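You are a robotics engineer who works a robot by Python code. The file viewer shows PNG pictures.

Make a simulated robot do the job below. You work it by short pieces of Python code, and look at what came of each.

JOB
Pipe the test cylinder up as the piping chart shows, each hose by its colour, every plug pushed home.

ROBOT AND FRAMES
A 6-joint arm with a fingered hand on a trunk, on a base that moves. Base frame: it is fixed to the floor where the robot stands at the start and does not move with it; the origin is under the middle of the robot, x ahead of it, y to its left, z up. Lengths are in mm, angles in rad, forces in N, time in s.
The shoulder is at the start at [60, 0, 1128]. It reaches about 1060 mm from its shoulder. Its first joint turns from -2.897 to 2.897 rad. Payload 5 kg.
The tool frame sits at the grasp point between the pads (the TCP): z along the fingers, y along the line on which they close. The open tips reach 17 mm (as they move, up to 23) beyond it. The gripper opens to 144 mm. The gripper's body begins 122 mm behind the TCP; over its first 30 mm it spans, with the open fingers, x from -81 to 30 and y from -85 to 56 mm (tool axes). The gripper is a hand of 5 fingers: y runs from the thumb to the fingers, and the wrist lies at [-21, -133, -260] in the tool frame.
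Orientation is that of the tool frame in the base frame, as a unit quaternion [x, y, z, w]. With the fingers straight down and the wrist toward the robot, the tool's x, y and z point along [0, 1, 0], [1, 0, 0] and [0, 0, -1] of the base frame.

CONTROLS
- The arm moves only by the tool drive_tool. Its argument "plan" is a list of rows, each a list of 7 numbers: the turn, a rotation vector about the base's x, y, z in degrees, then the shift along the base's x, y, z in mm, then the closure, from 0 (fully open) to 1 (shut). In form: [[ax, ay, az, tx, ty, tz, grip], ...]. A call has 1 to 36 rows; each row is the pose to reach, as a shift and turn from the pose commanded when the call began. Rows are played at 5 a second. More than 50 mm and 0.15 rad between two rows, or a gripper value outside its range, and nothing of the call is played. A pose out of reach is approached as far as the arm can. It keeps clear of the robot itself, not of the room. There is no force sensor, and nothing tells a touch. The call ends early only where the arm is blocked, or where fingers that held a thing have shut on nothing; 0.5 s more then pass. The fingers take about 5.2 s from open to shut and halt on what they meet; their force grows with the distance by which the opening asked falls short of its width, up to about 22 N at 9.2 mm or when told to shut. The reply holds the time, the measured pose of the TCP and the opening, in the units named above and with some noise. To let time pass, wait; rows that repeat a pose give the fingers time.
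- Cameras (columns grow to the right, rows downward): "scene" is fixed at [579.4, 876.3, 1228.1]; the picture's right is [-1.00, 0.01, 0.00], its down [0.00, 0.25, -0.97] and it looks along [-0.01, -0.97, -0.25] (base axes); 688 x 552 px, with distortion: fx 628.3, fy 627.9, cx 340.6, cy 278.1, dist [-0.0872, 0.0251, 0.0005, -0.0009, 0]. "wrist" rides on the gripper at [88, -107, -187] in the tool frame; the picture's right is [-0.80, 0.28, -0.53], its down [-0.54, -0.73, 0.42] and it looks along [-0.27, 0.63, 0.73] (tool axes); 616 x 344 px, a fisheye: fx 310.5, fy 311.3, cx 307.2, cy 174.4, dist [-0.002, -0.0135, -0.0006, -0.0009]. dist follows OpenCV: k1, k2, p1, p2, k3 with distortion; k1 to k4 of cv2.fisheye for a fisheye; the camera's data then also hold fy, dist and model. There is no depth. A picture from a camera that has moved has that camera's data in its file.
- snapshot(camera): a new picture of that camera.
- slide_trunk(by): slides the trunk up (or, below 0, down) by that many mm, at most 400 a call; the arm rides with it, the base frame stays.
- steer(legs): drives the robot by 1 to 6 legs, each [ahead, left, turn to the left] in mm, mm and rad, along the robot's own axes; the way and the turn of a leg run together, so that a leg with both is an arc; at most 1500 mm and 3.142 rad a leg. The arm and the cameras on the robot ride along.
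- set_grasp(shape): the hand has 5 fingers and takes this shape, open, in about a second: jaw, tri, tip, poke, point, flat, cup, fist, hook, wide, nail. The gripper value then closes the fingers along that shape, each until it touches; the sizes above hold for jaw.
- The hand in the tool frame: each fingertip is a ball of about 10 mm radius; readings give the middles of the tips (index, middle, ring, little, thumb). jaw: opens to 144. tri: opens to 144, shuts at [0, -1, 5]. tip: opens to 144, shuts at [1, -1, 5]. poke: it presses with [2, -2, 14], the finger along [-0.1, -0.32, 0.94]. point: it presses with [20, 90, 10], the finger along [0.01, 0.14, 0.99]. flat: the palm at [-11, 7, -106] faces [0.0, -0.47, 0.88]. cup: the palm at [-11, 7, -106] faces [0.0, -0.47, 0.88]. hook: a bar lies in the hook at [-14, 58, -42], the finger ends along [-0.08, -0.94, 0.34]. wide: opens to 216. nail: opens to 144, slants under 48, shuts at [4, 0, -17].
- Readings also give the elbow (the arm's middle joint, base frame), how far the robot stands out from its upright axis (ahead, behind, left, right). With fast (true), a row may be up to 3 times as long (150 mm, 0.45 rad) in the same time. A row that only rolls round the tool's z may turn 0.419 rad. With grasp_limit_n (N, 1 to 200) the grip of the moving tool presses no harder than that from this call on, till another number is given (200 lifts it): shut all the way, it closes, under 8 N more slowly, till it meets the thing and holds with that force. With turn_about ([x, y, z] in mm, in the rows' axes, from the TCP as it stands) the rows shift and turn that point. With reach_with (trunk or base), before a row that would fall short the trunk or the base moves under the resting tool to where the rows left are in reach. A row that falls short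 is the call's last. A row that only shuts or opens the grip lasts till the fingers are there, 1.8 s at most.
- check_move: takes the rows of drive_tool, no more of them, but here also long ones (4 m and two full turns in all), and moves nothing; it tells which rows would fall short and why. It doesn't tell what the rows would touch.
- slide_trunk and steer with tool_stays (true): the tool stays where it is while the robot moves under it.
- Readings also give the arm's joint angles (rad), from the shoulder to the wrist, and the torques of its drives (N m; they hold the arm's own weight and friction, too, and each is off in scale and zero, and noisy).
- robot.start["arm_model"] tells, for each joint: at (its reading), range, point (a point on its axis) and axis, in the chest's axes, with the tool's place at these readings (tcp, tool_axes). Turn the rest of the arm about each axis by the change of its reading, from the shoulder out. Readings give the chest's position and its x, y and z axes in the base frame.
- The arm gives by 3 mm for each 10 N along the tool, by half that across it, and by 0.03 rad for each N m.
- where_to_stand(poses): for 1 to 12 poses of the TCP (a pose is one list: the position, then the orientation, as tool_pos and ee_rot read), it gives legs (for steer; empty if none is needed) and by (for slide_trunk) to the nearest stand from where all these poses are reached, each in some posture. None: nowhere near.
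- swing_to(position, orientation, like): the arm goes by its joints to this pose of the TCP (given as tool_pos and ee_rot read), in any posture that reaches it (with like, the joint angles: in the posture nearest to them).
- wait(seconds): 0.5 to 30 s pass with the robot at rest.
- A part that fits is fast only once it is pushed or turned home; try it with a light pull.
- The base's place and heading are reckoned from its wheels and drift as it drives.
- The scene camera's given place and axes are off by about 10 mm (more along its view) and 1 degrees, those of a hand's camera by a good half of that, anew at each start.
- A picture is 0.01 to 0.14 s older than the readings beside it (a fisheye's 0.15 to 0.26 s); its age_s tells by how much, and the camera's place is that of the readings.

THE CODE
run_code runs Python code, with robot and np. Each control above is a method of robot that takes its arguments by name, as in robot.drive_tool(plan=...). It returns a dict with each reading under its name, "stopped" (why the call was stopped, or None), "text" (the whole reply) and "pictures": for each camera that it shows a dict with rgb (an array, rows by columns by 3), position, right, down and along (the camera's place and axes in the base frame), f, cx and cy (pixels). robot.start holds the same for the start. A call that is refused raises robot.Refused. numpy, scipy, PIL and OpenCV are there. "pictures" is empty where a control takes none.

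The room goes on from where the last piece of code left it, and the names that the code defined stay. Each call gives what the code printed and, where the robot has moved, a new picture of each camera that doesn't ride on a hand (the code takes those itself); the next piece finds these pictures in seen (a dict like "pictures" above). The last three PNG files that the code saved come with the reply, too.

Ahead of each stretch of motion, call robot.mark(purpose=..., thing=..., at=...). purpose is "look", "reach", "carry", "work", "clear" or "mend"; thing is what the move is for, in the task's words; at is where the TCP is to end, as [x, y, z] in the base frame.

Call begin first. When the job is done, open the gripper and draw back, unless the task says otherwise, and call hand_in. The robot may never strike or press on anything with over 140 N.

Request:
begin()

```text
The code runs in /workdir/runs/start0.
time: 0.0
tool_pos: [65.6, -466.5, 1202.5]
ee_rot: [0.707, 0.707, 0.0, 0.0]
grip_width: 143.6
shape: jaw
fingertips: [[9.0, 81.2, 4.7], [-15.9, 82.0, 6.4], [-39.4, 82.9, 0.0], [-60.9, 79.1, -25.6], [-0.2, -82.2, 3.1]]
joint angles: [1.826, 0.148, 0.0, 1.541, -0.033, 1.99, -2.503]
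joint torques: [-0.29, -29.81, -0.92, -12.22, 1.98, 1.29, 0.24]
elbow: [36.2, -87.4, 1472.2]
trunk travel left (down, up): [-537.0, 53.0]
robot x, y, heading: [-2.4, -0.3, 0.0]
stands out: [319.0, 319.0, 319.0, 555.0]
chest position: [-0.9, -0.5, 1128.4]
chest axes: [[1.0, 0.0, 0.0006], [0.0, 1.0, 0.0009], [-0.0006, -0.0009, 1.0]]
at 0 s; pictures: scene
```

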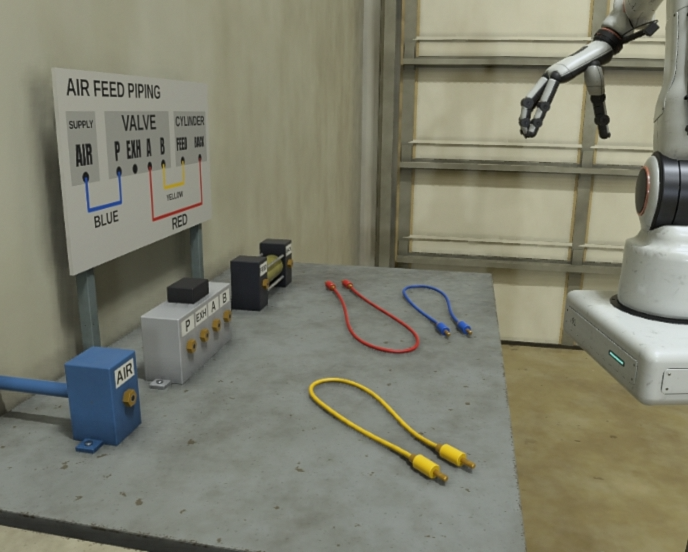

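```python
from PIL import Image
import cv2, json
s=robot.start
for k,v in s.items():
    if k not in('pictures',): print(k,':',v)
for c,p in s['pictures'].items():
    print(c,{k:v for k,v in p.items() if k!='rgb'})
im=s['pictures']['scene']['rgb']
Image.fromarray(im).resize((688*2,552*2),Image.LANCZOS).save('a.png')
r=robot.snapshot(camera='wrist')
p=r['pictures']['wrist']
print({k:v for k,v in p.items() if k!='rgb'})
Image.fromarray(p['rgb']).resize((616*2,344*2),Image.LANCZOS).save('b.png')
```

```text
stopped : None
text : time: 0.0
tool_pos: [65.6, -466.5, 1202.5]
ee_rot: [0.707, 0.707, 0.0, 0.0]
grip_width: 143.6
shape: jaw
fingertips: [[9.0, 81.2, 4.7], [-15.9, 82.0, 6.4], [-39.4, 82.9, 0.0], [-60.9, 79.1, -25.6], [-0.2, -82.2, 3.1]]
joint angles: [1.826, 0.148, 0.0, 1.541, -0.033, 1.99, -2.503]
joint torques: [-0.29, -29.81, -0.92, -12.22, 1.98, 1.29, 0.24]
elbow: [36.2, -87.4, 1472.2]
trunk travel left (down, up): [-537.0, 53.0]
robot x, y, heading: [-2.4, -0.3, 0.0]
stands out: [319.0, 319.0, 319.0, 555.0]
chest position: [-0.9, -0.5, 1128.4]
chest axes: [[1.0, 0.0, 0.0006], [0.0, 1.0, 0.0009], [-0.0006, -0.0009, 1.0]]
time : 0.0
tool_pos : [65.6, -466.5, 1202.5]
ee_rot : [0.707, 0.707, 0.0, 0.0]
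grip_width : 143.6
shape : jaw
fingertips : [[9.0, 81.2, 4.7], [-15.9, 82.0, 6.4], [-39.4, 82.9, 0.0], [-60.9, 79.1, -25.6], [-0.2, -82.2, 3.1]]
joint angles : [1.826, 0.148, 0.0, 1.541, -0.033, 1.99, -2.503]
joint torques : [-0.29, -29.81, -0.92, -12.22, 1.98, 1.29, 0.24]
elbow : [36.2, -87.4, 1472.2]
trunk travel left (down, up) : [-537.0, 53.0]
robot x, y, heading : [-2.4, -0.3, 0.0]
stands out : [319.0, 319.0, 319.0, 555.0]
chest position : [-0.9, -0.5, 1128.4]
chest axes : [[1.0, 0.0, 0.0006], [0.0, 1.0, 0.0009], [-0.0006, -0.0009, 1.0]]
arm_model : {'at': [1.82492, 0.14853, 0.0, 1.54165, -0.03368, 1.9902, -2.50193], 'range': [[-2.86234, 2.86234], [-1.46608, 2.05949], [0.0, 0.0], [0.03491, 2.56563], [-2.86234, 2.86234], [-2.86234, 2.86234], [-3.00197, 3.00197]], 'point': [[60.6, 0.8, -171.4], [60.7, 1.0, 0.2], [56.8, -14.1, 105.2], [38.0, -86.8, 344.3], [4.0, -217.5, 367.7], [-65.6, -485.6, 334.8], [-23.6, -485.7, 278.9]], 'axis': [[-0.0006, -0.0009, -1.0], [0.9679, -0.2515, -0.0003], [0.0, 0.0, 0.0], [0.9679, -0.2515, -0.0003], [-0.2497, -0.9611, -0.118], [0.7136, -0.695, -0.0883], [0.6013, -0.0008, -0.799]], 'slides': [False, False, False, False, False, False, False], 'tcp': [67.5, -464.6, 74.5], 'tool_axes': [[0.0002, 1.0, -0.0008], [1.0, -0.0002, -0.0006], [-0.0006, -0.0008, -1.0]]}
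scene {'position': array([ 579.4,  876.3, 1228.1]), 'right': array([-0.9999,  0.0108,  0.    ]), 'down': array([ 0.0027,  0.2541, -0.9672]), 'along': array([-0.0104, -0.9671, -0.2542]), 'f': 628.3, 'cx': 340.6, 'cy': 278.1, 'fy': 627.9, 'dist': array([-0.0872,  0.0251,  0.0005, -0.0009,  0.    ]), 'model': 'radial', 'age_s': 0.053}
wrist {'position': array([ -41.2, -379.8, 1389.7]), 'right': array([ 0.2816, -0.7975,  0.5334]), 'down': array([-0.7261, -0.5406, -0.425 ]), 'along': array([ 0.6274, -0.2676, -0.7313]), 'f': 310.5, 'cx': 307.2, 'cy': 174.4, 'fy': 311.3, 'dist': array([-0.002 , -0.0135, -0.0006, -0.0009]), 'model': 'fisheye', 'age_s': 0.236}
{'position': array([ -41.2, -379.8, 1389.7]), 'right': array([ 0.2816, -0.7975,  0.5334]), 'down': array([-0.7261, -0.5406, -0.425 ]), 'along': array([ 0.6274, -0.2676, -0.7313]), 'f': 310.5, 'cx': 307.2, 'cy': 174.4, 'fy': 311.3, 'dist': array([-0.002 , -0.0135, -0.0006, -0.0009]), 'model': 'fisheye', 'age_s': 0.236}
at 0 s; pictures: a.png, b.png
```

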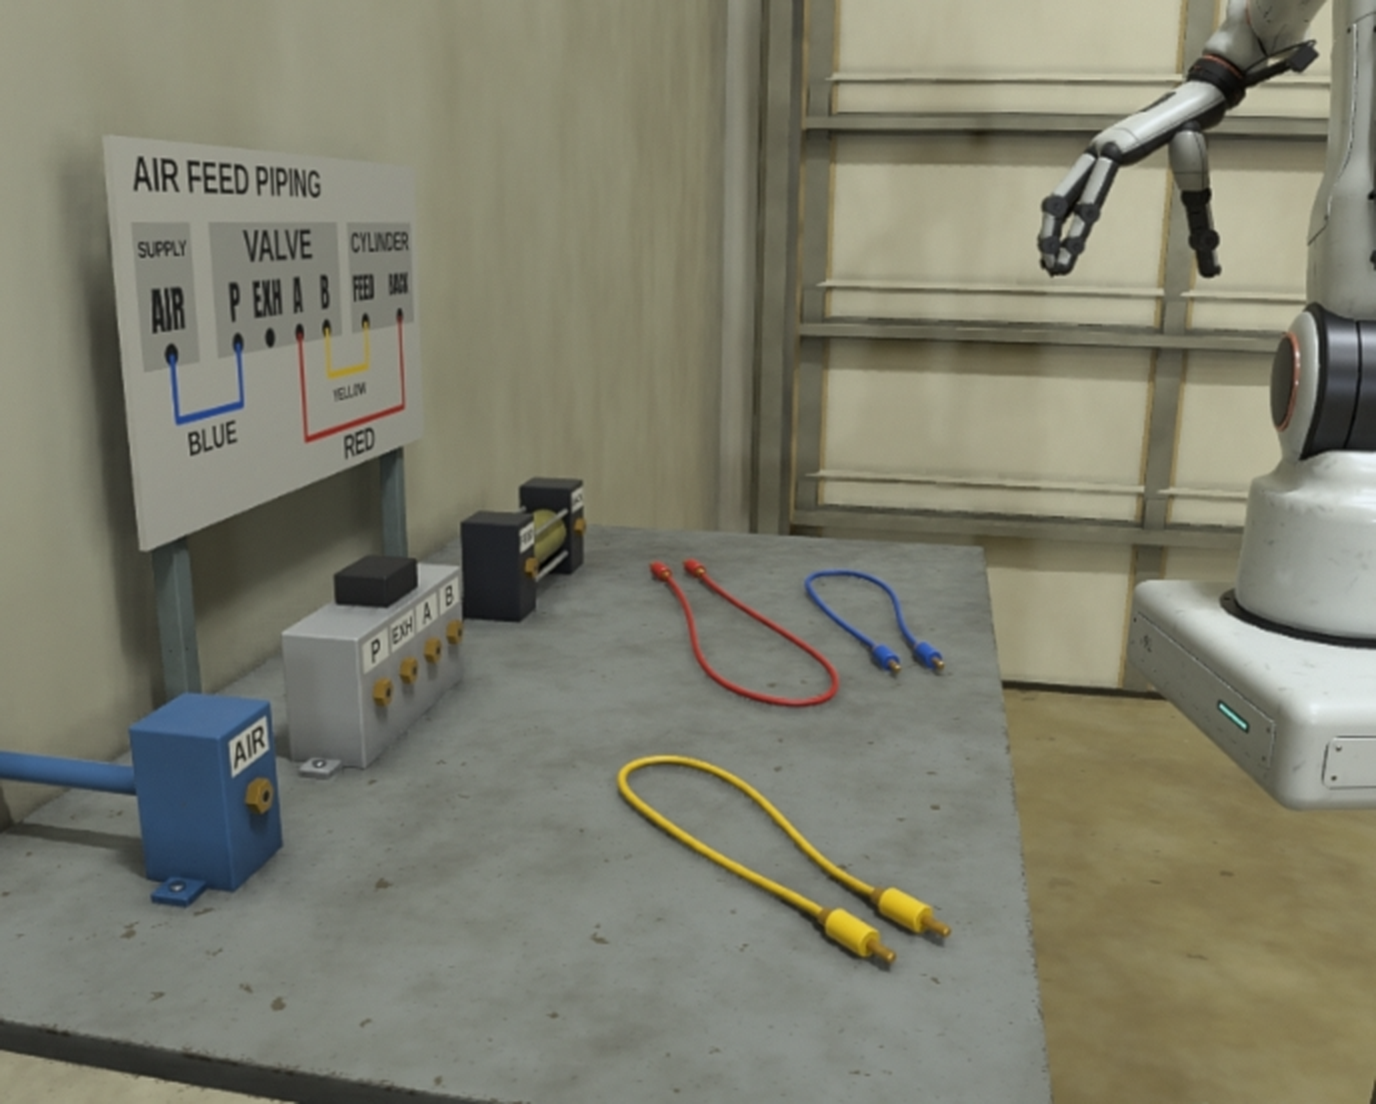

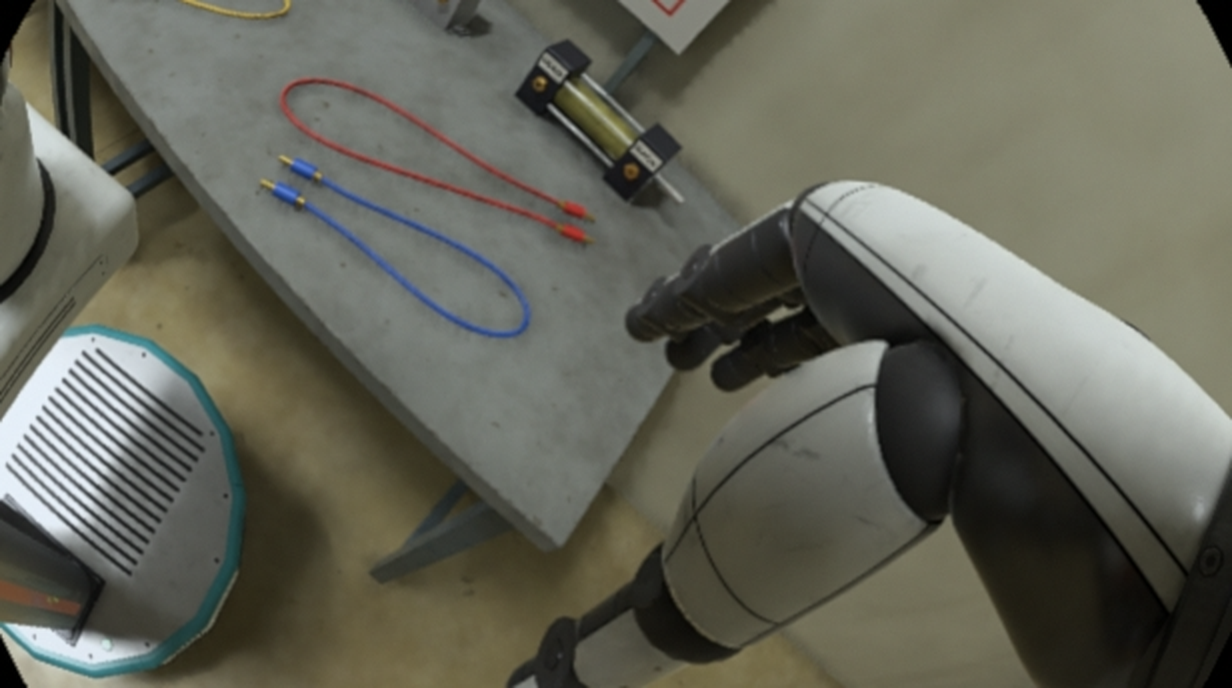

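```python
from scipy.spatial.transform import Rotation as R
from scipy.optimize import least_squares
np.set_printoptions(precision=3,suppress=True,linewidth=150)
def Kof(p): return np.array([[p['f'],0,p['cx']],[0,p['fy'],p['cy']],[0,0,1.]])
def Rof(p): return np.array([p['right'],p['down'],p['along']]).T
def ray(p,uv):
    uv=np.array(uv,float).reshape(-1,1,2)
    if p['model']=='fisheye':
        x=(uv[:,0,0]-p['cx'])/p['f']; y=(uv[:,0,1]-p['cy'])/p['fy']
        td=np.hypot(x,y); k=p['dist']; t=td.copy()
        for i in range(20): t=td/(1+k[0]*t**2+k[1]*t**4+k[2]*t**6+k[3]*t**8)
        d=np.stack([np.sin(t)*x/np.maximum(td,1e-9),np.sin(t)*y/np.maximum(td,1e-9),np.cos(t)],1)
    else:
        n=cv2.undistortPoints(uv,Kof(p),np.array(p['dist']))[:,0]
        d=np.c_[n,np.ones(len(n))]
    d=d@Rof(p).T
    d/=np.linalg.norm(d,axis=1)[:,None]
    return d[0] if len(d)==1 else d
def proj(p,X):
    X=np.array(X,float); one=X.ndim==1
    c=(X.reshape(-1,3)-p['position'])@Rof(p)
    if p['model']=='fisheye':
        r=np.hypot(c[:,0],c[:,1]); t=np.arctan2(r,c[:,2]); k=p['dist']
        td=t*(1+k[0]*t**2+k[1]*t**4+k[2]*t**6+k[3]*t**8)
        uv=np.c_[p['f']*td*c[:,0]/r+p['cx'],p['fy']*td*c[:,1]/r+p['cy']]
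    else:
        uv=cv2.projectPoints(c.reshape(-1,1,3),np.zeros(3),np.zeros(3),Kof(p),np.array(p['dist']))[0][:,0]
    return uv[0] if one else uv
def onz(p,uv,z):
    d=ray(p,uv); return p['position']+d*((z-p['position'][2])/d[...,2])[...,None]
def tri(obs):
    A=np.zeros((3,3));b=np.zeros(3)
    for p,uv in obs:
        d=ray(p,uv);M=np.eye(3)-np.outer(d,d);A+=M;b+=M@p['position']
    X=np.linalg.solve(A,b)
    return X,[np.round(proj(p,X)-uv,1) for p,uv in obs]
def crop(p,box,s,name,grid=10,marks=None):
    x0,y0,x1,y1=box
    im=p['rgb'] if isinstance(p,dict) else p
    x0=max(0,int(x0));y0=max(0,int(y0));x1=min(im.shape[1],int(x1));y1=min(im.shape[0],int(y1))
    a=cv2.resize(np.ascontiguousarray(im[y0:y1,x0:x1]),None,fx=s,fy=s,interpolation=cv2.INTER_CUBIC)
    a=np.ascontiguousarray(np.clip(a,0,255).astype(np.uint8))
    if grid:
        for x in range(-(-x0//grid)*grid,x1,grid):
            X=int((x-x0+.5)*s); cv2.line(a,(X,0),(X,8),(255,255,255),1); cv2.putText(a,str(x),(X-12,20),0,.4,(255,255,255),1)
            for y in range(-(-y0//grid)*grid,y1,grid):
                cv2.circle(a,(X,int((y-y0+.5)*s)),1,(0,255,255),-1)
        for y in range(-(-y0//grid)*grid,y1,grid):
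            Y=int((y-y0+.5)*s); cv2.line(a,(0,Y),(8,Y),(255,255,255),1); cv2.putText(a,str(y),(10,Y+4),0,.4,(255,255,255),1)
    if marks is not None:
        for m in np.array(marks).reshape(-1,2):
            cv2.drawMarker(a,(int((m[0]-x0+.5)*s),int((m[1]-y0+.5)*s)),(0,255,0),cv2.MARKER_CROSS,9,1)
    if name: Image.fromarray(a).save(name)
    return a
def snap(c,n=4):
    ps=[robot.snapshot(camera=c) for i in range(n)]
    p=dict(ps[-1]['pictures'][c]); p['rgb']=np.mean([q['pictures'][c]['rgb'] for q in ps],0).astype(np.float32)
    for k in('position','right','down','along'): p[k]=np.mean([q['pictures'][c][k] for q in ps],0)
    p['r']={k:v for k,v in ps[-1].items() if k!='pictures'}
    return p
S0=snap('scene',8); W0=snap('wrist',8)
print(S0['r'])
crop(S0,(210,220,490,370),5,'a.png',20)
crop(W0,(110,0,360,180),5,'b.png',20)
crop(S0,(50,260,260,460),5,'c.png',20)
```

```text
{'stopped': None, 'text': 'taken', 'taken': ''}
at 0 s; pictures: a.png, b.png, c.png
```

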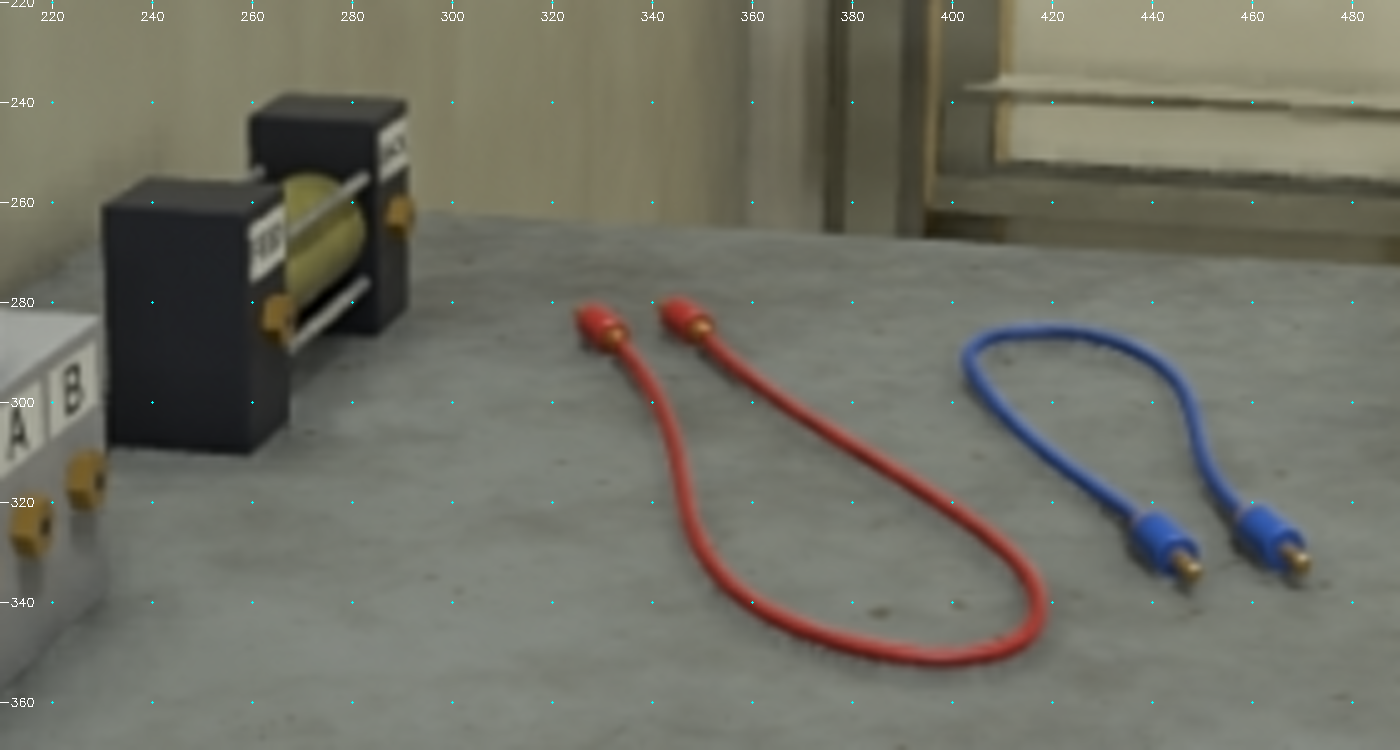

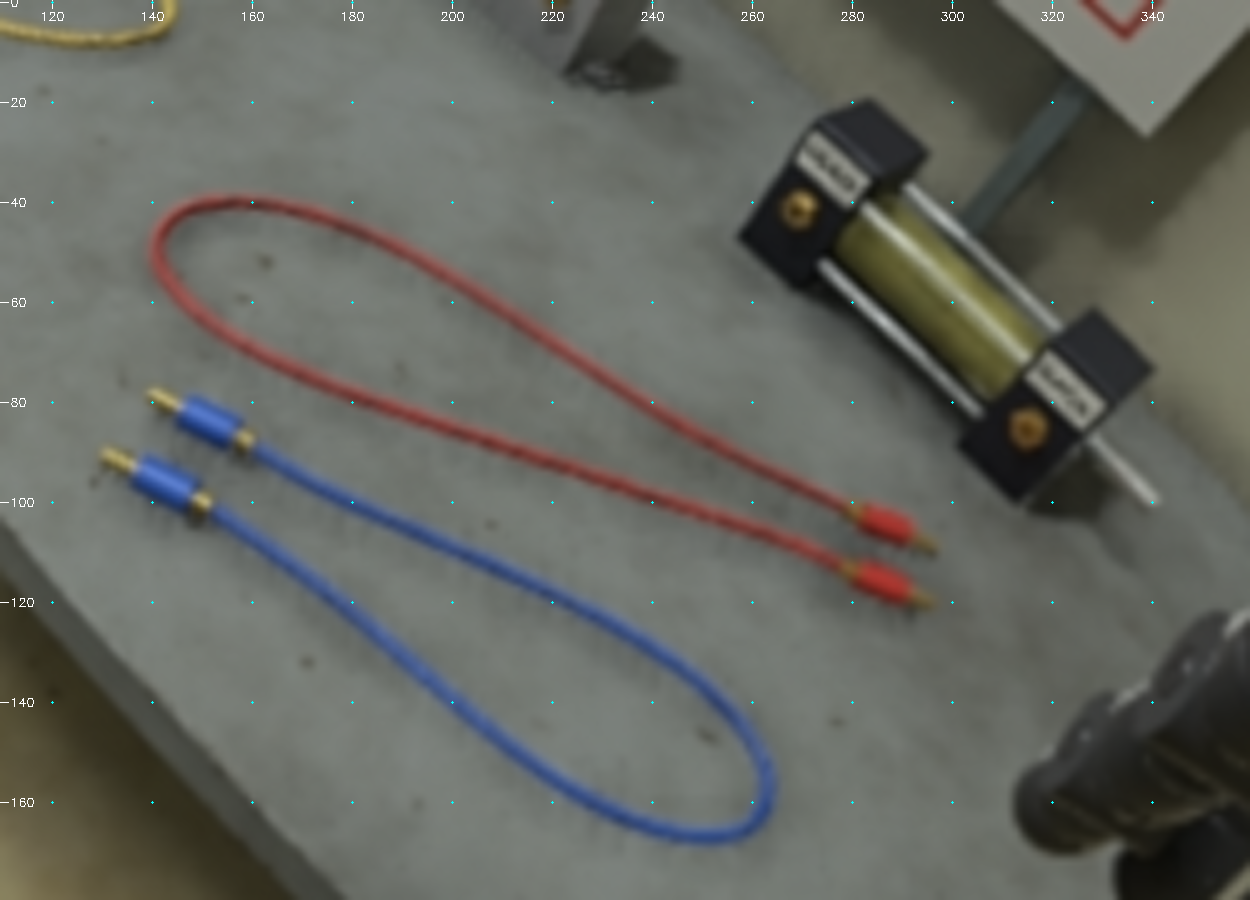

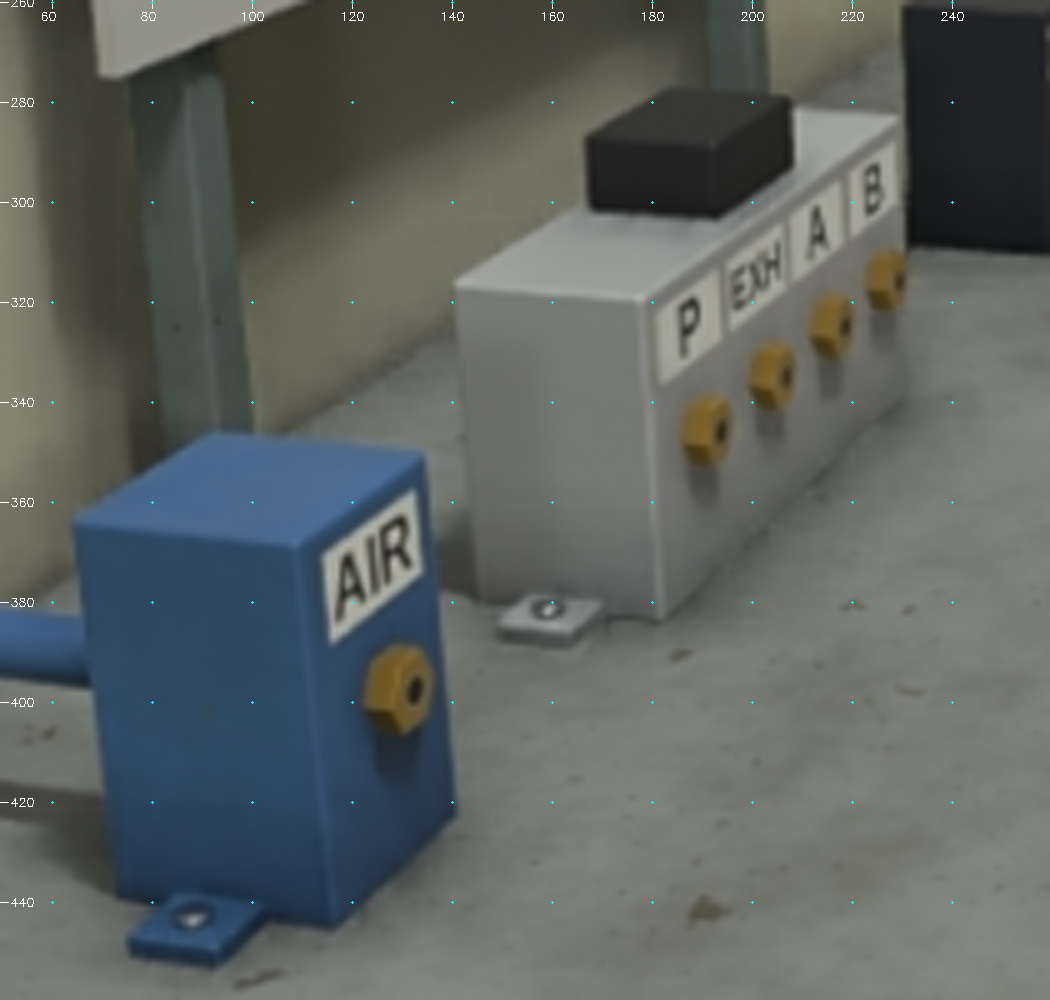

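```python
pairs={'b1tip':((448,334.3),(139.8,78.3)),'b2tip':((470,332.6),(130.2,90.5)),
'b1c':((442.7,328.2),(151.7,84)),'b2c':((464,326.7),(142.8,96)),
'r1c':((329.5,284.3),(287,104.5)),'r2c':((346.5,283),(286,116.3)),
'feed':((266.8,283.6),(269.2,41.7)),'back':((290.8,263),(315,85.5)),
'spot':((385.6,342),(162.6,52)),
'cylcorner':((259.6,310.3),(257.4,46.8)),'cyltop':((290.8,240),(331,82)),
'tablecorner':((492.5,274),(277.5,270))}
for k,(a,b) in pairs.items():
    print(k,*tri([(S0,a),(W0,b)]))
```

```text
b1tip [ 379.463 -134.442  858.863] [array([2.8, 2. ]), array([ 2.1, -1.6])]
b2tip [ 339.02  -140.973  859.109] [array([3.3, 2.1]), array([ 2.6, -1.9])]
b1c [ 384.035 -165.471  859.382] [array([2.4, 1.8]), array([ 1.9, -1.4])]
b2c [ 344.388 -171.741  859.718] [array([2.7, 1.8]), array([ 2.2, -1.6])]
r1c [ 584.842 -454.326  858.375] [array([2.1, 2.7]), array([ 2.1, -1.9])]
r2c [ 546.795 -467.625  857.402] [array([2.3, 2.7]), array([ 2.3, -2.1])]
feed [ 708.911 -312.276  901.186] [array([1.2, 1.9]), array([ 1.1, -1.1])]
back [ 672.366 -489.165  898.804] [array([1.6, 2.5]), array([ 1.7, -1.6])]
spot [ 489.358 -116.796  852.335] [array([2.1, 1.9]), array([ 1.5, -1.2])]
cylcorner [ 722.121 -290.067  853.657] [array([1.2, 1.8]), array([ 1., -1.])]
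cyltop [ 672.02  -515.022  943.587] [array([2.1, 3.5]), array([ 2.4, -2.4])]
tablecorner [ 185.126 -597.451  845.571] [array([2.9, 1.8]), array([ 3.1, -2.7])]
at 0 s; pictures: none, as the robot has not moved
```

```python
# rough correction: observed = predicted - offset
off=np.array([2,3.5])
def sz(uv,z): return onz(S0,np.array(uv)+off,z)
for k,uv,z in [('AIR',(132.6,397.6),900),('P',(193.8,345.7),900),('EXH',(206.9,335),900),('A',(218.8,325),900),('B',(229.3,316),900),('FEED',(266.8,283.6),900),('BACK',(290.8,263),900),
 ('air c1',(116,445.5),850),('air c2',(140.6,423),850),('air c0',(73,439),850),('v c1',(182.4,383.5),850),('v c2',(231.5,339),850),('v c0',(146,380),850),
 ('y1c',(425,466),859),('y2c',(452,455),859),('y1tip',(445.5,479.5),859),('y2tip',(473,466),859),('y1back',(411,458),859),('y2back',(438,447.5),859),('yloop',(314,385),853),
 ('table',(492.5,274),850),('table',(524,550),850),('table',(0,510),850),('table',(220,548),850),('table',(0,415),850),('table',(295,262),850),('table',(225,272),850)]:
    print(k,sz(uv,z))
# top-down map
def topdown(p,z,x0=100,x1=1000,y0=-750,y1=550,off=(0,0),s=1):
    xs=np.arange(x1,x0,-1/s); ys=np.arange(y1,y0,-1/s)
    X,Y=np.meshgrid(xs,ys,indexing='ij')
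    uv=(proj(p,np.c_[X.ravel(),Y.ravel(),np.full(X.size,z)])-off).reshape(*X.shape,2).astype(np.float32)
    a=cv2.remap(p['rgb'].astype(np.float32),uv[...,0],uv[...,1],cv2.INTER_CUBIC)
    a=np.ascontiguousarray(np.clip(a,0,255).astype(np.uint8))
    g=100 if s<2 else 20
    for x in range(-(-x0//g)*g,x1+1,g):
        cv2.putText(a,str(x),(2,int((x1-x)*s)+4),0,.4,(255,255,255),1)
        for y in range(-(-y0//g)*g,y1+1,g):
            cv2.circle(a,(int((y1-y)*s),int((x1-x)*s)),1,(0,255,255),-1)
    for y in range(-(-y0//g)*g,y1+1,g): cv2.putText(a,str(y),(int((y1-y)*s)-12,12),0,.4,(255,255,255),1)
    return a
Image.fromarray(topdown(S0,855,off=off)).save('a.png')
Image.fromarray(topdown(W0,855)).save('b.png')
crop(S0,(395,430,490,500),10,'c.png',10)
```

```text
AIR [816.152 198.992 900.   ]
P [778.899  28.987 900.   ]
EXH [768.439 -15.536 900.   ]
A [758.296 -61.067 900.   ]
B [ 748.697 -105.755  900.   ]
FEED [ 706.688 -304.419  900.   ]
BACK [ 670.542 -474.049  900.   ]
air c1 [833.216 223.4   850.   ]
air c2 [820.131 167.923 850.   ]
air c0 [890.254 209.3   850.   ]
v c1 [794.209  49.365 850.   ]
v c2 [ 751.303 -131.604  850.   ]
v c0 [850.225  37.621 850.   ]
y1c [480.071 282.727 859.   ]
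y2c [446.89  261.098 859.   ]
y1tip [462.415 309.015 859.   ]
y2tip [428.31  284.176 859.   ]
y1back [493.198 266.206 859.   ]
y2back [459.863 244.582 859.   ]
yloop [605.276  61.29  853.   ]
table [ 196.03  -564.026  850.   ]
table [408.27  409.639 850.   ]
table [908.582 350.659 850.   ]
table [680.606 402.166 850.   ]
table [1010.975  150.087  850.   ]
table [ 674.338 -690.57   850.   ]
table [ 837.547 -589.913  850.   ]
at 0 s; pictures: a.png, b.png, c.png
```

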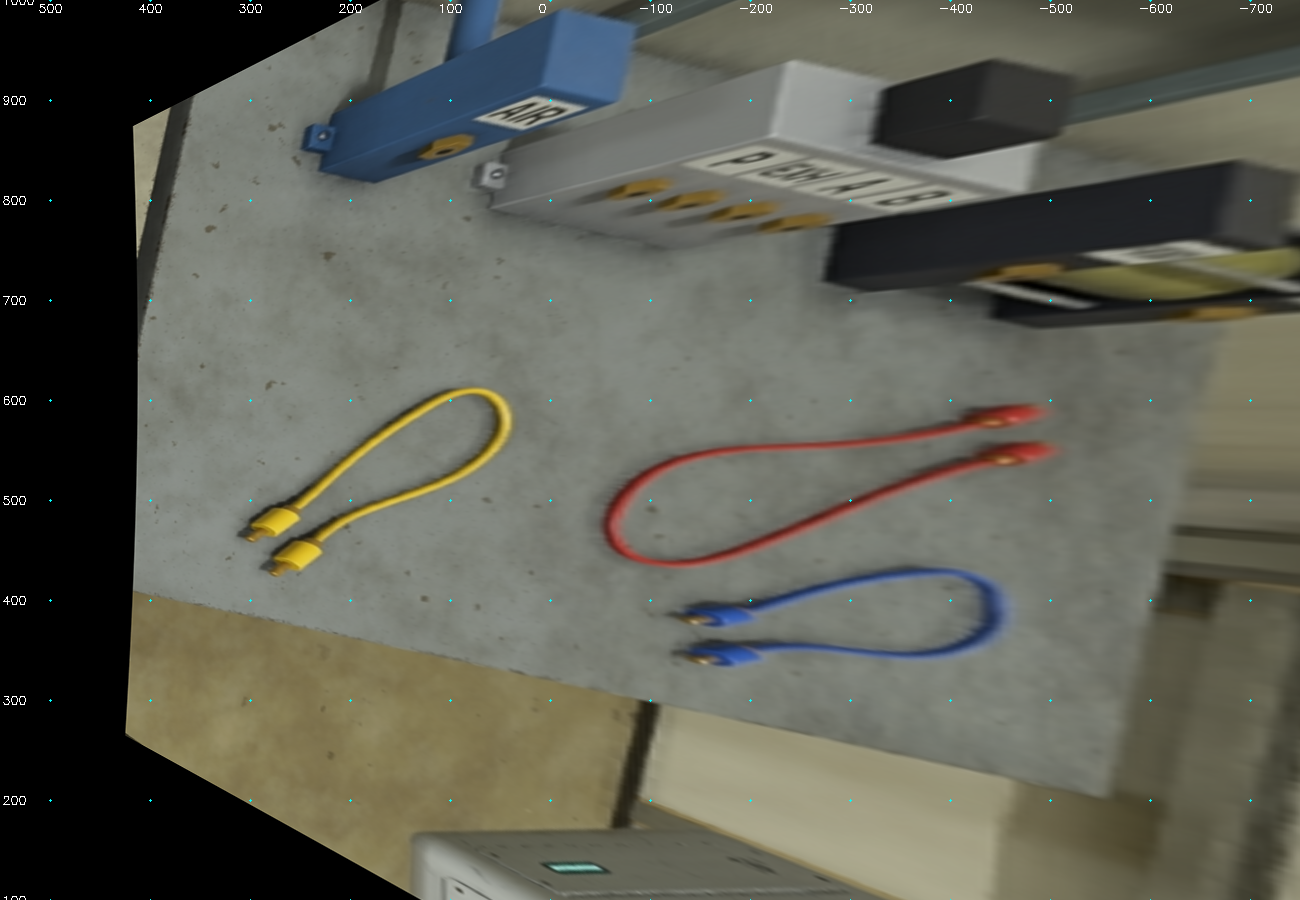

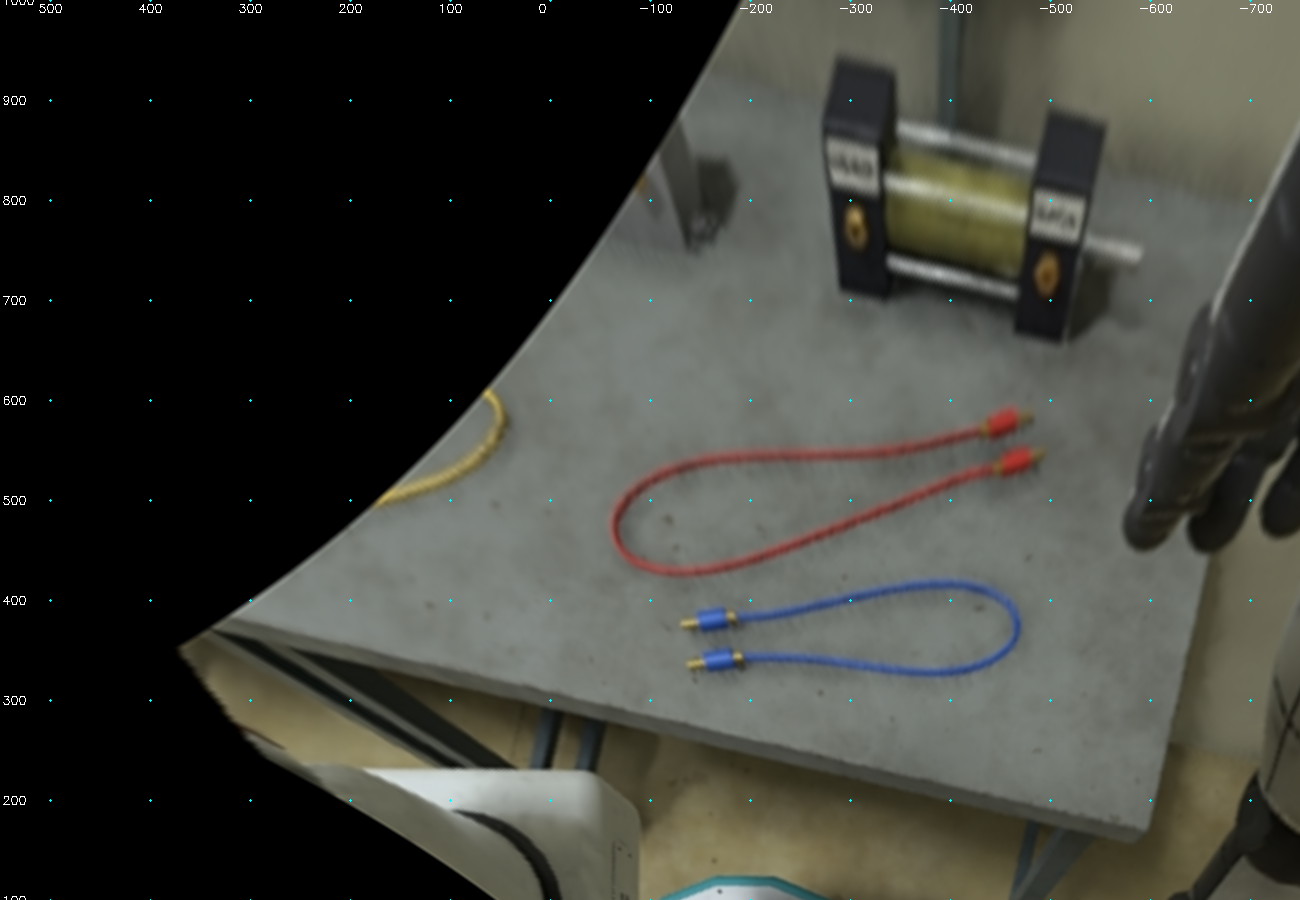

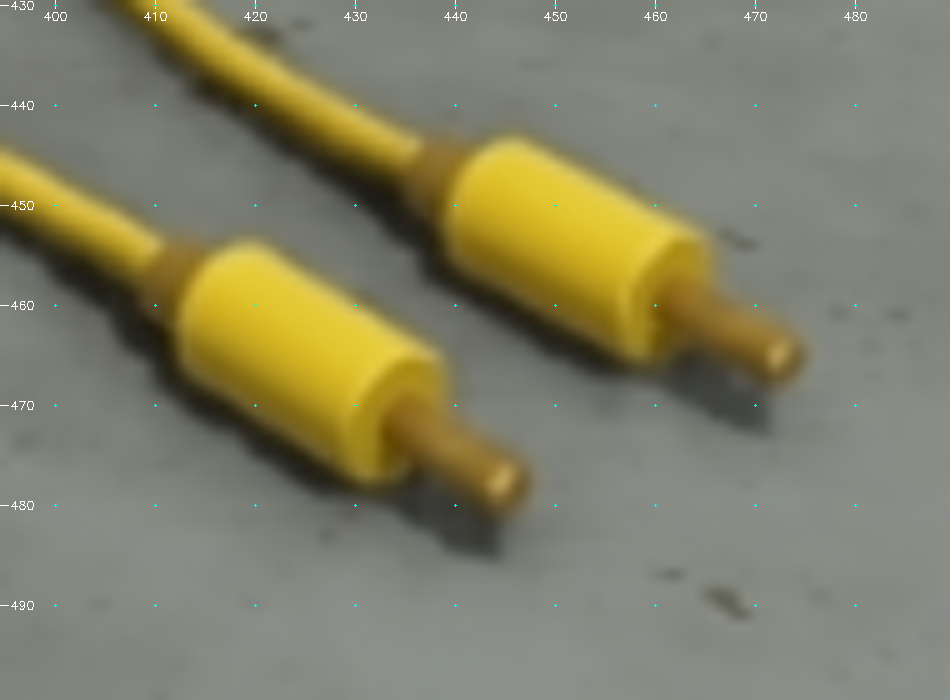

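```python
AM=robot.start['arm_model']; q0=np.array(AM['at']); RNG=np.array(AM['range'])
CH=np.array(robot.start['chest position'])
def fk(q,ch=CH,pts=False):
    Rm=np.eye(3);t=np.zeros(3);P=[]
    for i in range(7):
        a=np.array(AM['axis'][i]);p=np.array(AM['point'][i])
        P.append(Rm@p+t+ch)
        if np.linalg.norm(a)<.5: continue
        Ri=R.from_rotvec(a/np.linalg.norm(a)*(q[i]-q0[i])).as_matrix()
        t=Rm@(p-Ri@p)+t;Rm=Rm@Ri
    out=(Rm@np.array(AM['tcp'])+t+ch, Rm@np.array(AM['tool_axes']).T)
    return out+(np.array(P),) if pts else out
IDX=[0,1,3,4,5,6]
def ik(pos,Rt,qs):
    def f(x):
        q=np.zeros(7);q[IDX]=x;p,Rm=fk(q)
        return np.r_[p-pos,300*R.from_matrix(Rm@Rt.T).as_rotvec()]
    r=least_squares(f,np.clip(np.array(qs)[IDX],RNG[IDX,0]+1e-3,RNG[IDX,1]-1e-3),bounds=(RNG[IDX,0],RNG[IDX,1]))
    q=np.zeros(7);q[IDX]=r.x;return q,np.linalg.norm(r.fun)
def ori(yaw,th,roll=0):
    # plug axis horizontal at heading yaw; in the tool frame it is (cos th,0,sin th)
    a=np.array([np.cos(np.radians(yaw)),np.sin(np.radians(yaw)),0]);up=np.array([0,0,1.])
    t=np.radians(th)
    x=a*np.cos(t)+up*np.sin(t); z=a*np.sin(t)-up*np.cos(t)
    return R.from_rotvec(a*np.radians(roll)).as_matrix()@np.array([x,np.cross(z,x),z]).T
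def hd(yaw): return np.array([np.cos(np.radians(yaw)),np.sin(np.radians(yaw)),0])
ports0={'AIR':(816,199,900),'P':(779,29,900),'A':(758,-61,900),'B':(749,-106,900),'FEED':(707,-308,900),'BACK':(670,-482,900)}
from scipy.spatial.transform import Slerp
for th in (0,20):
    q=q0.copy();p,Rm=fk(q)
    seq=[('r1',(585,-454,865),-78),'A',('r2',(547,-467,865),-72),'BACK',('y1',(480,282,865),125),'FEED',('y2',(480,200,865),110),'B',('b1',(384,-165,865),98),'P',('b2',(344,-171,865),98),'AIR']
    for s_ in seq:
        if isinstance(s_,str): s_=(s_,np.array(ports0[s_])-15*hd(-12.5),-12.5)
        p1=np.array(s_[1],float);R1=ori(s_[2],th);sl=Slerp([0,1],R.from_matrix([Rm,R1]));em=0
        for u in np.linspace(0,1,15)[1:]:
            q,e=ik(p+(p1-p)*u,sl(u).as_matrix(),q);em=max(em,e)
        p,Rm=p1,R1
        print(th,s_[0],q,round(e,1),round(em,1),fk(q,pts=True)[2][5])
```

```text
0 r1 [ 0.557  1.42   0.     0.289 -1.389  2.433  1.396] 0.0 0.0 [ 710.952 -405.403 1125.165]
0 A [-0.11   0.944  0.     1.077 -1.122  1.673  1.591] 0.0 0.0 [ 751.362   77.    1160.173]
0 r2 [ 0.589  1.127  0.     0.834 -1.137  1.969  1.682] 0.0 0.0 [ 667.167 -405.509 1125.177]
0 BACK [ 0.519  0.942  0.     1.083 -1.066  1.216  1.295] 0.0 0.0 [ 663.368 -343.984 1160.16 ]
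0 y1 [-0.574  0.263  0.     2.326 -2.862  0.093  2.785] 15.7 15.7 [ 377.533  205.926 1130.753]
0 FEED [ 0.26   0.841  0.     1.263 -1.101  1.331  1.508] 0.0 3.8 [ 700.363 -169.995 1160.169]
0 y2 [-0.424  0.183  0.     2.466 -2.862  0.183  2.834] 2.0 2.0 [ 361.773  136.742 1125.946]
0 B [-0.046  0.903  0.     1.152 -1.112  1.594  1.596] 0.0 0.0 [ 742.362   32.    1160.173]
0 b1 [ 0.812  0.112  0.     2.566 -1.551 -0.605  1.029] 10.0 52.5 [ 264.058 -215.136 1126.273]
0 P [-0.251  0.895  0.     1.222  2.862 -1.508 -0.409] 58.3 58.3 [ 710.233  166.817 1139.375]
0 b2 [ 0.941  0.11   0.     2.566 -1.683 -0.693  1.087] 25.1 31.0 [ 234.789 -239.505 1126.897]
0 AIR [-0.46   1.019  0.     1.03   2.862 -1.552 -0.259] 109.5 109.5 [ 690.68   312.846 1125.83 ]
20 r1 [ 0.468  1.074  0.     0.991 -1.186  1.78   2.223] 0.0 0.0 [ 692.677 -319.637 1102.209]
20 A [-0.156  0.743  0.     1.5   -1.204  1.239  2.227] 0.0 0.0 [ 665.744   95.948 1137.209]
20 r2 [ 0.507  0.931  0.     1.259 -1.162  1.551  2.301] 0.0 0.0 [ 640.04  -322.121 1102.213]
20 BACK [ 0.561  0.74   0.     1.508 -1.188  0.69   1.948] 0.0 0.0 [ 577.741 -325.038 1137.196]
20 y1 [-0.301  0.363  0.     2.285 -1.262 -0.542  1.465] 0.0 72.9 [ 433.353  116.219 1102.176]
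20 FEED [ 0.266  0.654  0.     1.658  2.339 -0.877 -0.51 ] 0.0 0.0 [ 614.863 -150.991 1137.178]
20 y2 [-0.154  0.266  0.     2.449 -1.007 -0.508  1.277] 0.0 0.0 [ 392.023   51.942 1102.169]
20 B [-0.085  0.709  0.     1.561  2.562 -1.165 -0.271] 0.0 0.0 [ 656.851   51.017 1137.169]
20 b1 [ 0.953  0.306  0.     2.384 -1.743 -0.945  1.441] 0.0 0.0 [ 267.172 -291.534 1102.175]
20 P [-0.288  0.848  0.     1.312  2.753 -1.405 -0.159] 0.0 0.0 [ 686.844  186.019 1137.166]
20 b2 [ 1.059  0.277  0.     2.432 -1.793 -0.983  1.402] 0.0 7.0 [ 227.17  -297.534 1102.173]
20 AIR [-0.499  1.075  0.     0.93   2.862 -1.622 -0.028] 31.5 31.5 [ 690.488  344.31  1124.336]
at 0 s; pictures: none, as the robot has not moved
```

```python
print('board corner',tri([(S0,(211,219)),(W0,(339,27))]))
from scipy.interpolate import PchipInterpolator, CubicSpline
CMD={'p':np.array(robot.start['tool_pos'],float),'R':R.from_quat(robot.start['ee_rot']).as_matrix(),'g':0.0}
LAST={'r':robot.start}
def rows_for(wps,step=40,rstep=0.125,ease=True,nmin=1):
    # wps: list of (pos,R,grip); smooth path through them
    P=[CMD['p']]+[np.array(w[0],float) for w in wps];Rs=[CMD['R']];G=[CMD['g']]
    for w in wps:
        Rs.append(Rs[-1] if w[1] is None else w[1]);G.append(G[-1] if w[2] is None else w[2])
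    d=[max(np.linalg.norm(P[i+1]-P[i])/step,R.from_matrix(Rs[i+1]@Rs[i].T).magnitude()/rstep,1e-3) for i in range(len(wps))]
    s=np.r_[0,np.cumsum(d)];fp=PchipInterpolator(s,np.array(P));sl=Slerp(s,R.from_matrix(Rs))
    n=max(nmin,int(np.ceil(s[-1]-1e-6))+(2 if ease and s[-1]>2 else 0))
    while True:
        w=np.ones(n)
        if ease and n>=5: w[0]=w[-1]=.35;w[1]=w[-2]=.7
        u=np.minimum(np.cumsum(w)/w.sum()*s[-1],s[-1])
        pp=fp(u);rr=sl(u)
        if np.linalg.norm(np.diff(np.vstack([P[0],pp]),axis=0),axis=1).max()<49: break
        n+=1
    return [list(np.degrees((rr[i]*R.from_matrix(Rs[0]).inv()).as_rotvec()))+list(pp[i]-P[0])+[float(np.interp(u[i],s,G))] for i in range(n)],(P[-1],Rs[-1],G[-1])
def show(r):
    LAST['r']=r
    Rm=R.from_quat(r['ee_rot']).as_matrix()
    print('t',r['time'],'stopped',r['stopped'],'pos',r['tool_pos'],'err',np.round(np.array(r['tool_pos'])-CMD['p'],1),'roterr deg',np.round(np.degrees(R.from_matrix(Rm@CMD['R'].T).as_rotvec()),2),'w',r['grip_width'])
    print('  q',r['joint angles'],'tau',r['joint torques'],'chest',r['chest position']);print('  tips',r['fingertips'])
def go(wps,step=40,rstep=0.125,ease=True,nmin=1,hold=0,**kw):
    rows,end=rows_for(wps,step,rstep,ease,nmin)
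    rows+= [rows[-1]]*hold
    r=robot.drive_tool(plan=[[float(x) for x in w] for w in rows],**kw)
    CMD['p'],CMD['R'],CMD['g']=end
    show(r)
    if r['stopped']: print(r['text'])
    return r
def chk(wps,**kw):
    rows,end=rows_for(wps,**kw);print(len(rows),robot.check_move(plan=[[float(x) for x in w] for w in rows])['text'])
robot.mark(purpose='reach',thing='first plug of the red hose',at=[585,-454,865])
r=robot.set_grasp(shape='tip');show(r);print(r['text'])
chk([((330,-460,1150),ori(6,10),.25),((585,-454,1000),ori(-78,20),.5),((585,-454,870),None,.7)])
W1=snap('wrist');S1=snap('scene')
crop(W1,(0,0,616,344),2,'a.png',0);crop(S1,(490,0,688,160),6,'b.png',20)
```

```text
board corner (array([ 839.449, -446.455, 1007.748]), [array([0.8, 1.7]), array([ 0.9, -0.9])])
t 0.9 stopped None pos [65.8, -467.3, 1203.4] err [ 0.2 -0.8  0.9] roterr deg [ 0.08 -0.08 -0.16] w 139.9
  q [1.826, 0.148, 0.0, 1.541, -0.033, 1.991, -2.501] tau [-0.4, -29.78, -0.68, -12.32, 1.95, 1.15, 0.1] chest [-0.9, -0.5, 1128.4]
  tips [[0.5, 76.2, 5.7], [-13.0, -5.3, -59.8], [-37.0, -9.7, -76.5], [-52.2, -13.0, -79.7], [-0.2, -82.2, 3.1]]
time: 0.9
tool_pos: [65.8, -467.3, 1203.4]
ee_rot: [0.708, 0.706, 0.001, 0.0]
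grip_width: 139.9
shape: tip
fingertips: [[0.5, 76.2, 5.7], [-13.0, -5.3, -59.8], [-37.0, -9.7, -76.5], [-52.2, -13.0, -79.7], [-0.2, -82.2, 3.1]]
joint angles: [1.826, 0.148, 0.0, 1.541, -0.033, 1.991, -2.501]
joint torques: [-0.4, -29.78, -0.68, -12.32, 1.95, 1.15, 0.1]
elbow: [36.2, -87.4, 1472.2]
trunk travel left (down, up): [-537.0, 53.0]
robot x, y, heading: [-2.4, -0.3, 0.0]
stands out: [319.0, 319.0, 319.0, 556.0]
chest position: [-0.9, -0.5, 1128.4]
chest axes: [[1.0, 0.0, 0.0006], [0.0, 1.0, 0.0009], [-0.0006, -0.0009, 1.0]]
29 every row is in reach
fingertips at the last pose, as now bent (base frame): [[512.0, -471.0, 864.0], [584.0, -420.0, 922.0], [584.0, -393.0, 929.0], [584.0, -376.0, 927.0], [668.0, -437.0, 867.0]]
at 1 s; pictures: scene, a.png, b.png
```

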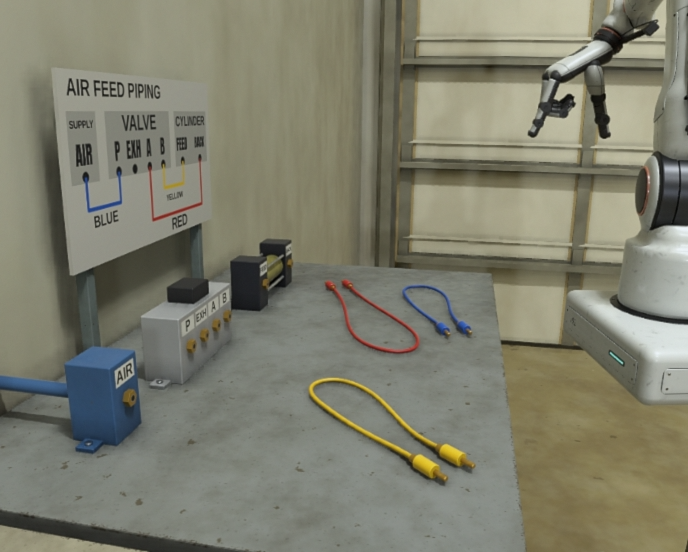

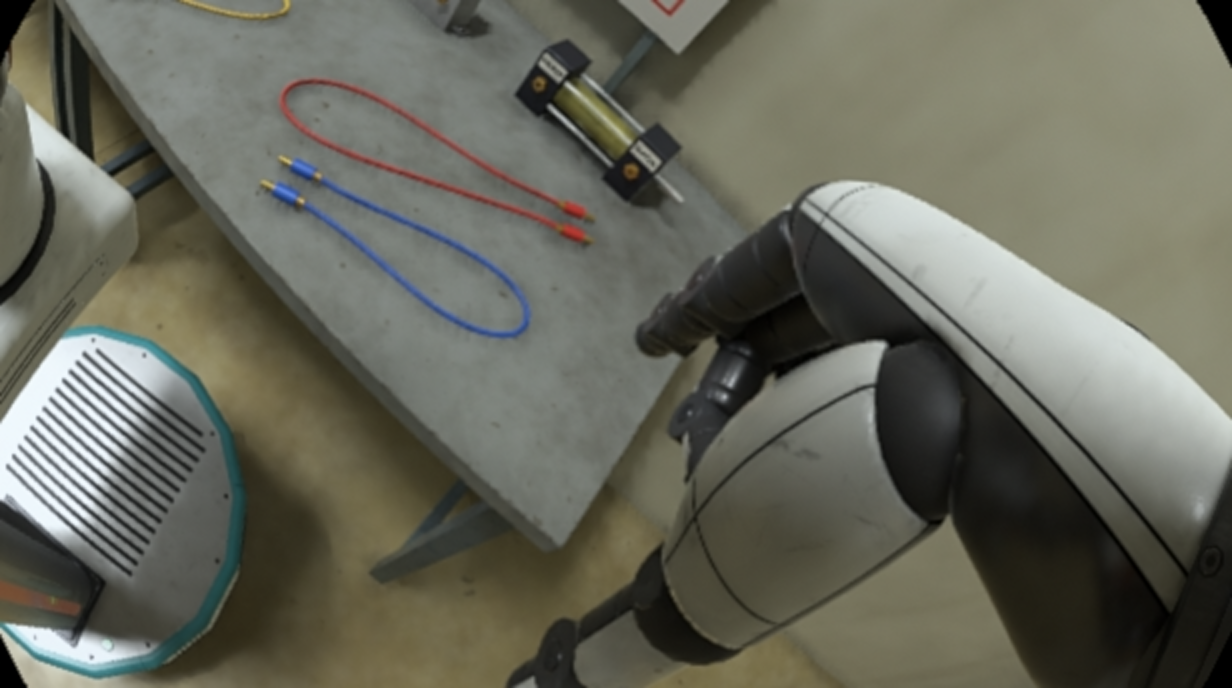

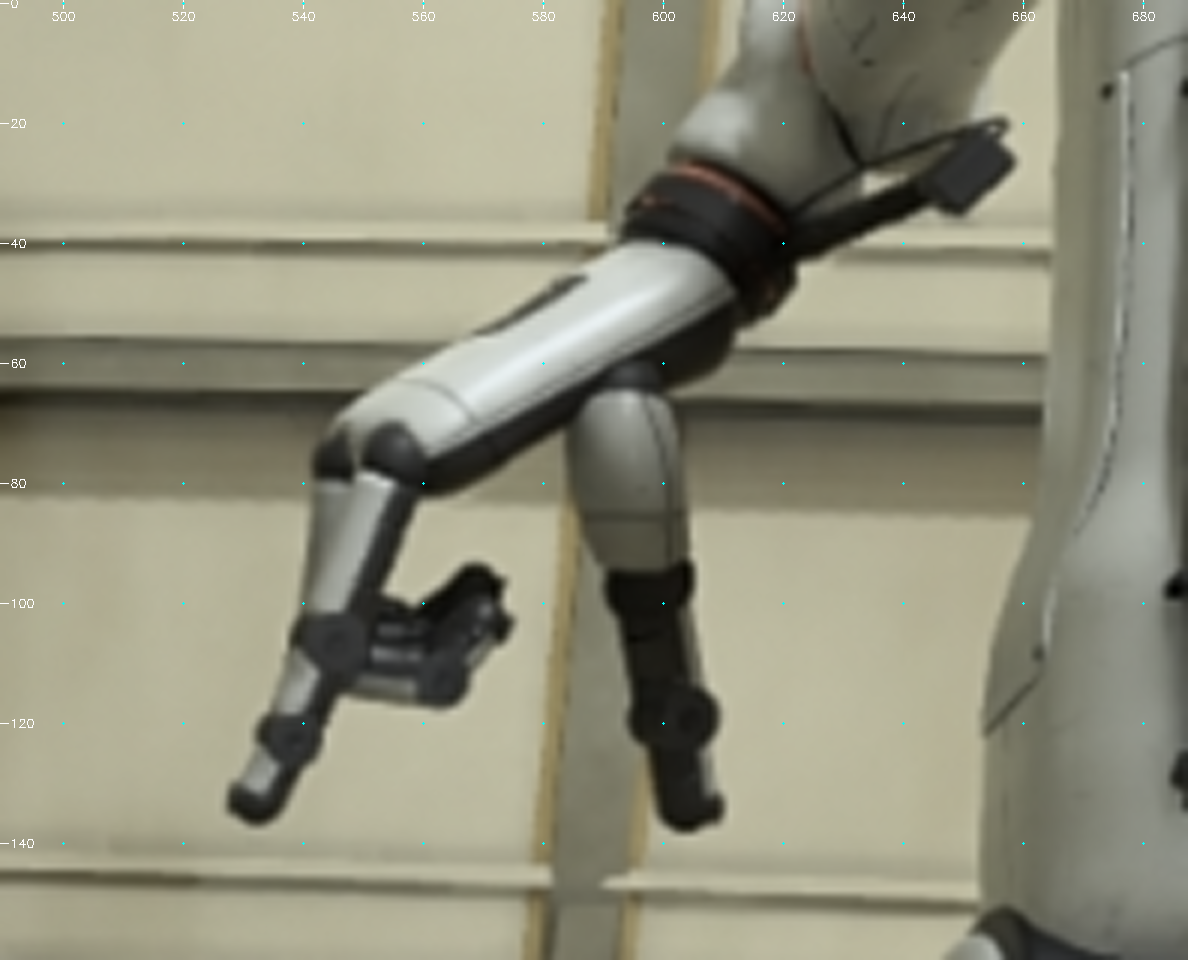

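```python
VIEWS={}
def look(name,n=6):
    W=snap('wrist',n);S=snap('scene',n);W['r']=S['r']={k:v for k,v in LAST['r'].items() if k!='pictures'}
    W['cmd']=(CMD['p'].copy(),CMD['R'].copy())
    VIEWS[name]=(W,S);return W,S
W0['r']=robot.start;W1['r']=S1['r']=LAST['r'];VIEWS['0']=(W0,S0);VIEWS['1']=(W1,S1)
r=go([((390,-455,1110),ori(-10,14),.4)],rstep=.14)
W2,S2=look('2')
r=go([((575,-454,975),ori(-78,20),.72)],rstep=.14)
W3,S3=look('3')
crop(W2,(0,0,616,344),2,'a.png',0);crop(W3,(0,0,616,344),2,'b.png',0)
print(r['pictures'].keys())
```

```text
t 4.5 stopped None pos [392.4, -455.7, 1108.8] err [ 2.4 -0.7 -1.2] roterr deg [-0.16  0.06  0.04] w 86.1
  q [0.846, -0.056, 0.0, 2.037, -0.815, 0.763, 1.182] tau [-0.58, -24.43, -0.92, -14.4, -0.79, -1.76, 0.21] chest [0.8, -0.1, 1128.1]
  tips [[0.3, 52.0, 6.3], [-12.7, -4.7, -67.8], [-34.7, -10.1, -79.2], [-50.8, -11.6, -87.4], [0.4, -53.8, 5.1]]
t 7.8 stopped None pos [577.7, -451.7, 975.1] err [2.7 2.3 0.1] roterr deg [-0.07  0.04 -0.06] w 40.1
  q [0.471, 0.899, 0.0, 1.025, -1.26, 1.937, 2.061] tau [-0.22, -48.69, -1.0, -11.5, -1.41, -0.34, 0.05] chest [1.5, 0.2, 1128.5]
  tips [[-0.2, 30.4, 6.4], [-11.8, -4.4, -66.5], [-34.7, -10.1, -79.2], [-52.1, -12.2, -88.2], [-0.4, -32.3, 5.0]]
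dict_keys([])
at 8 s; pictures: scene, a.png, b.png
```

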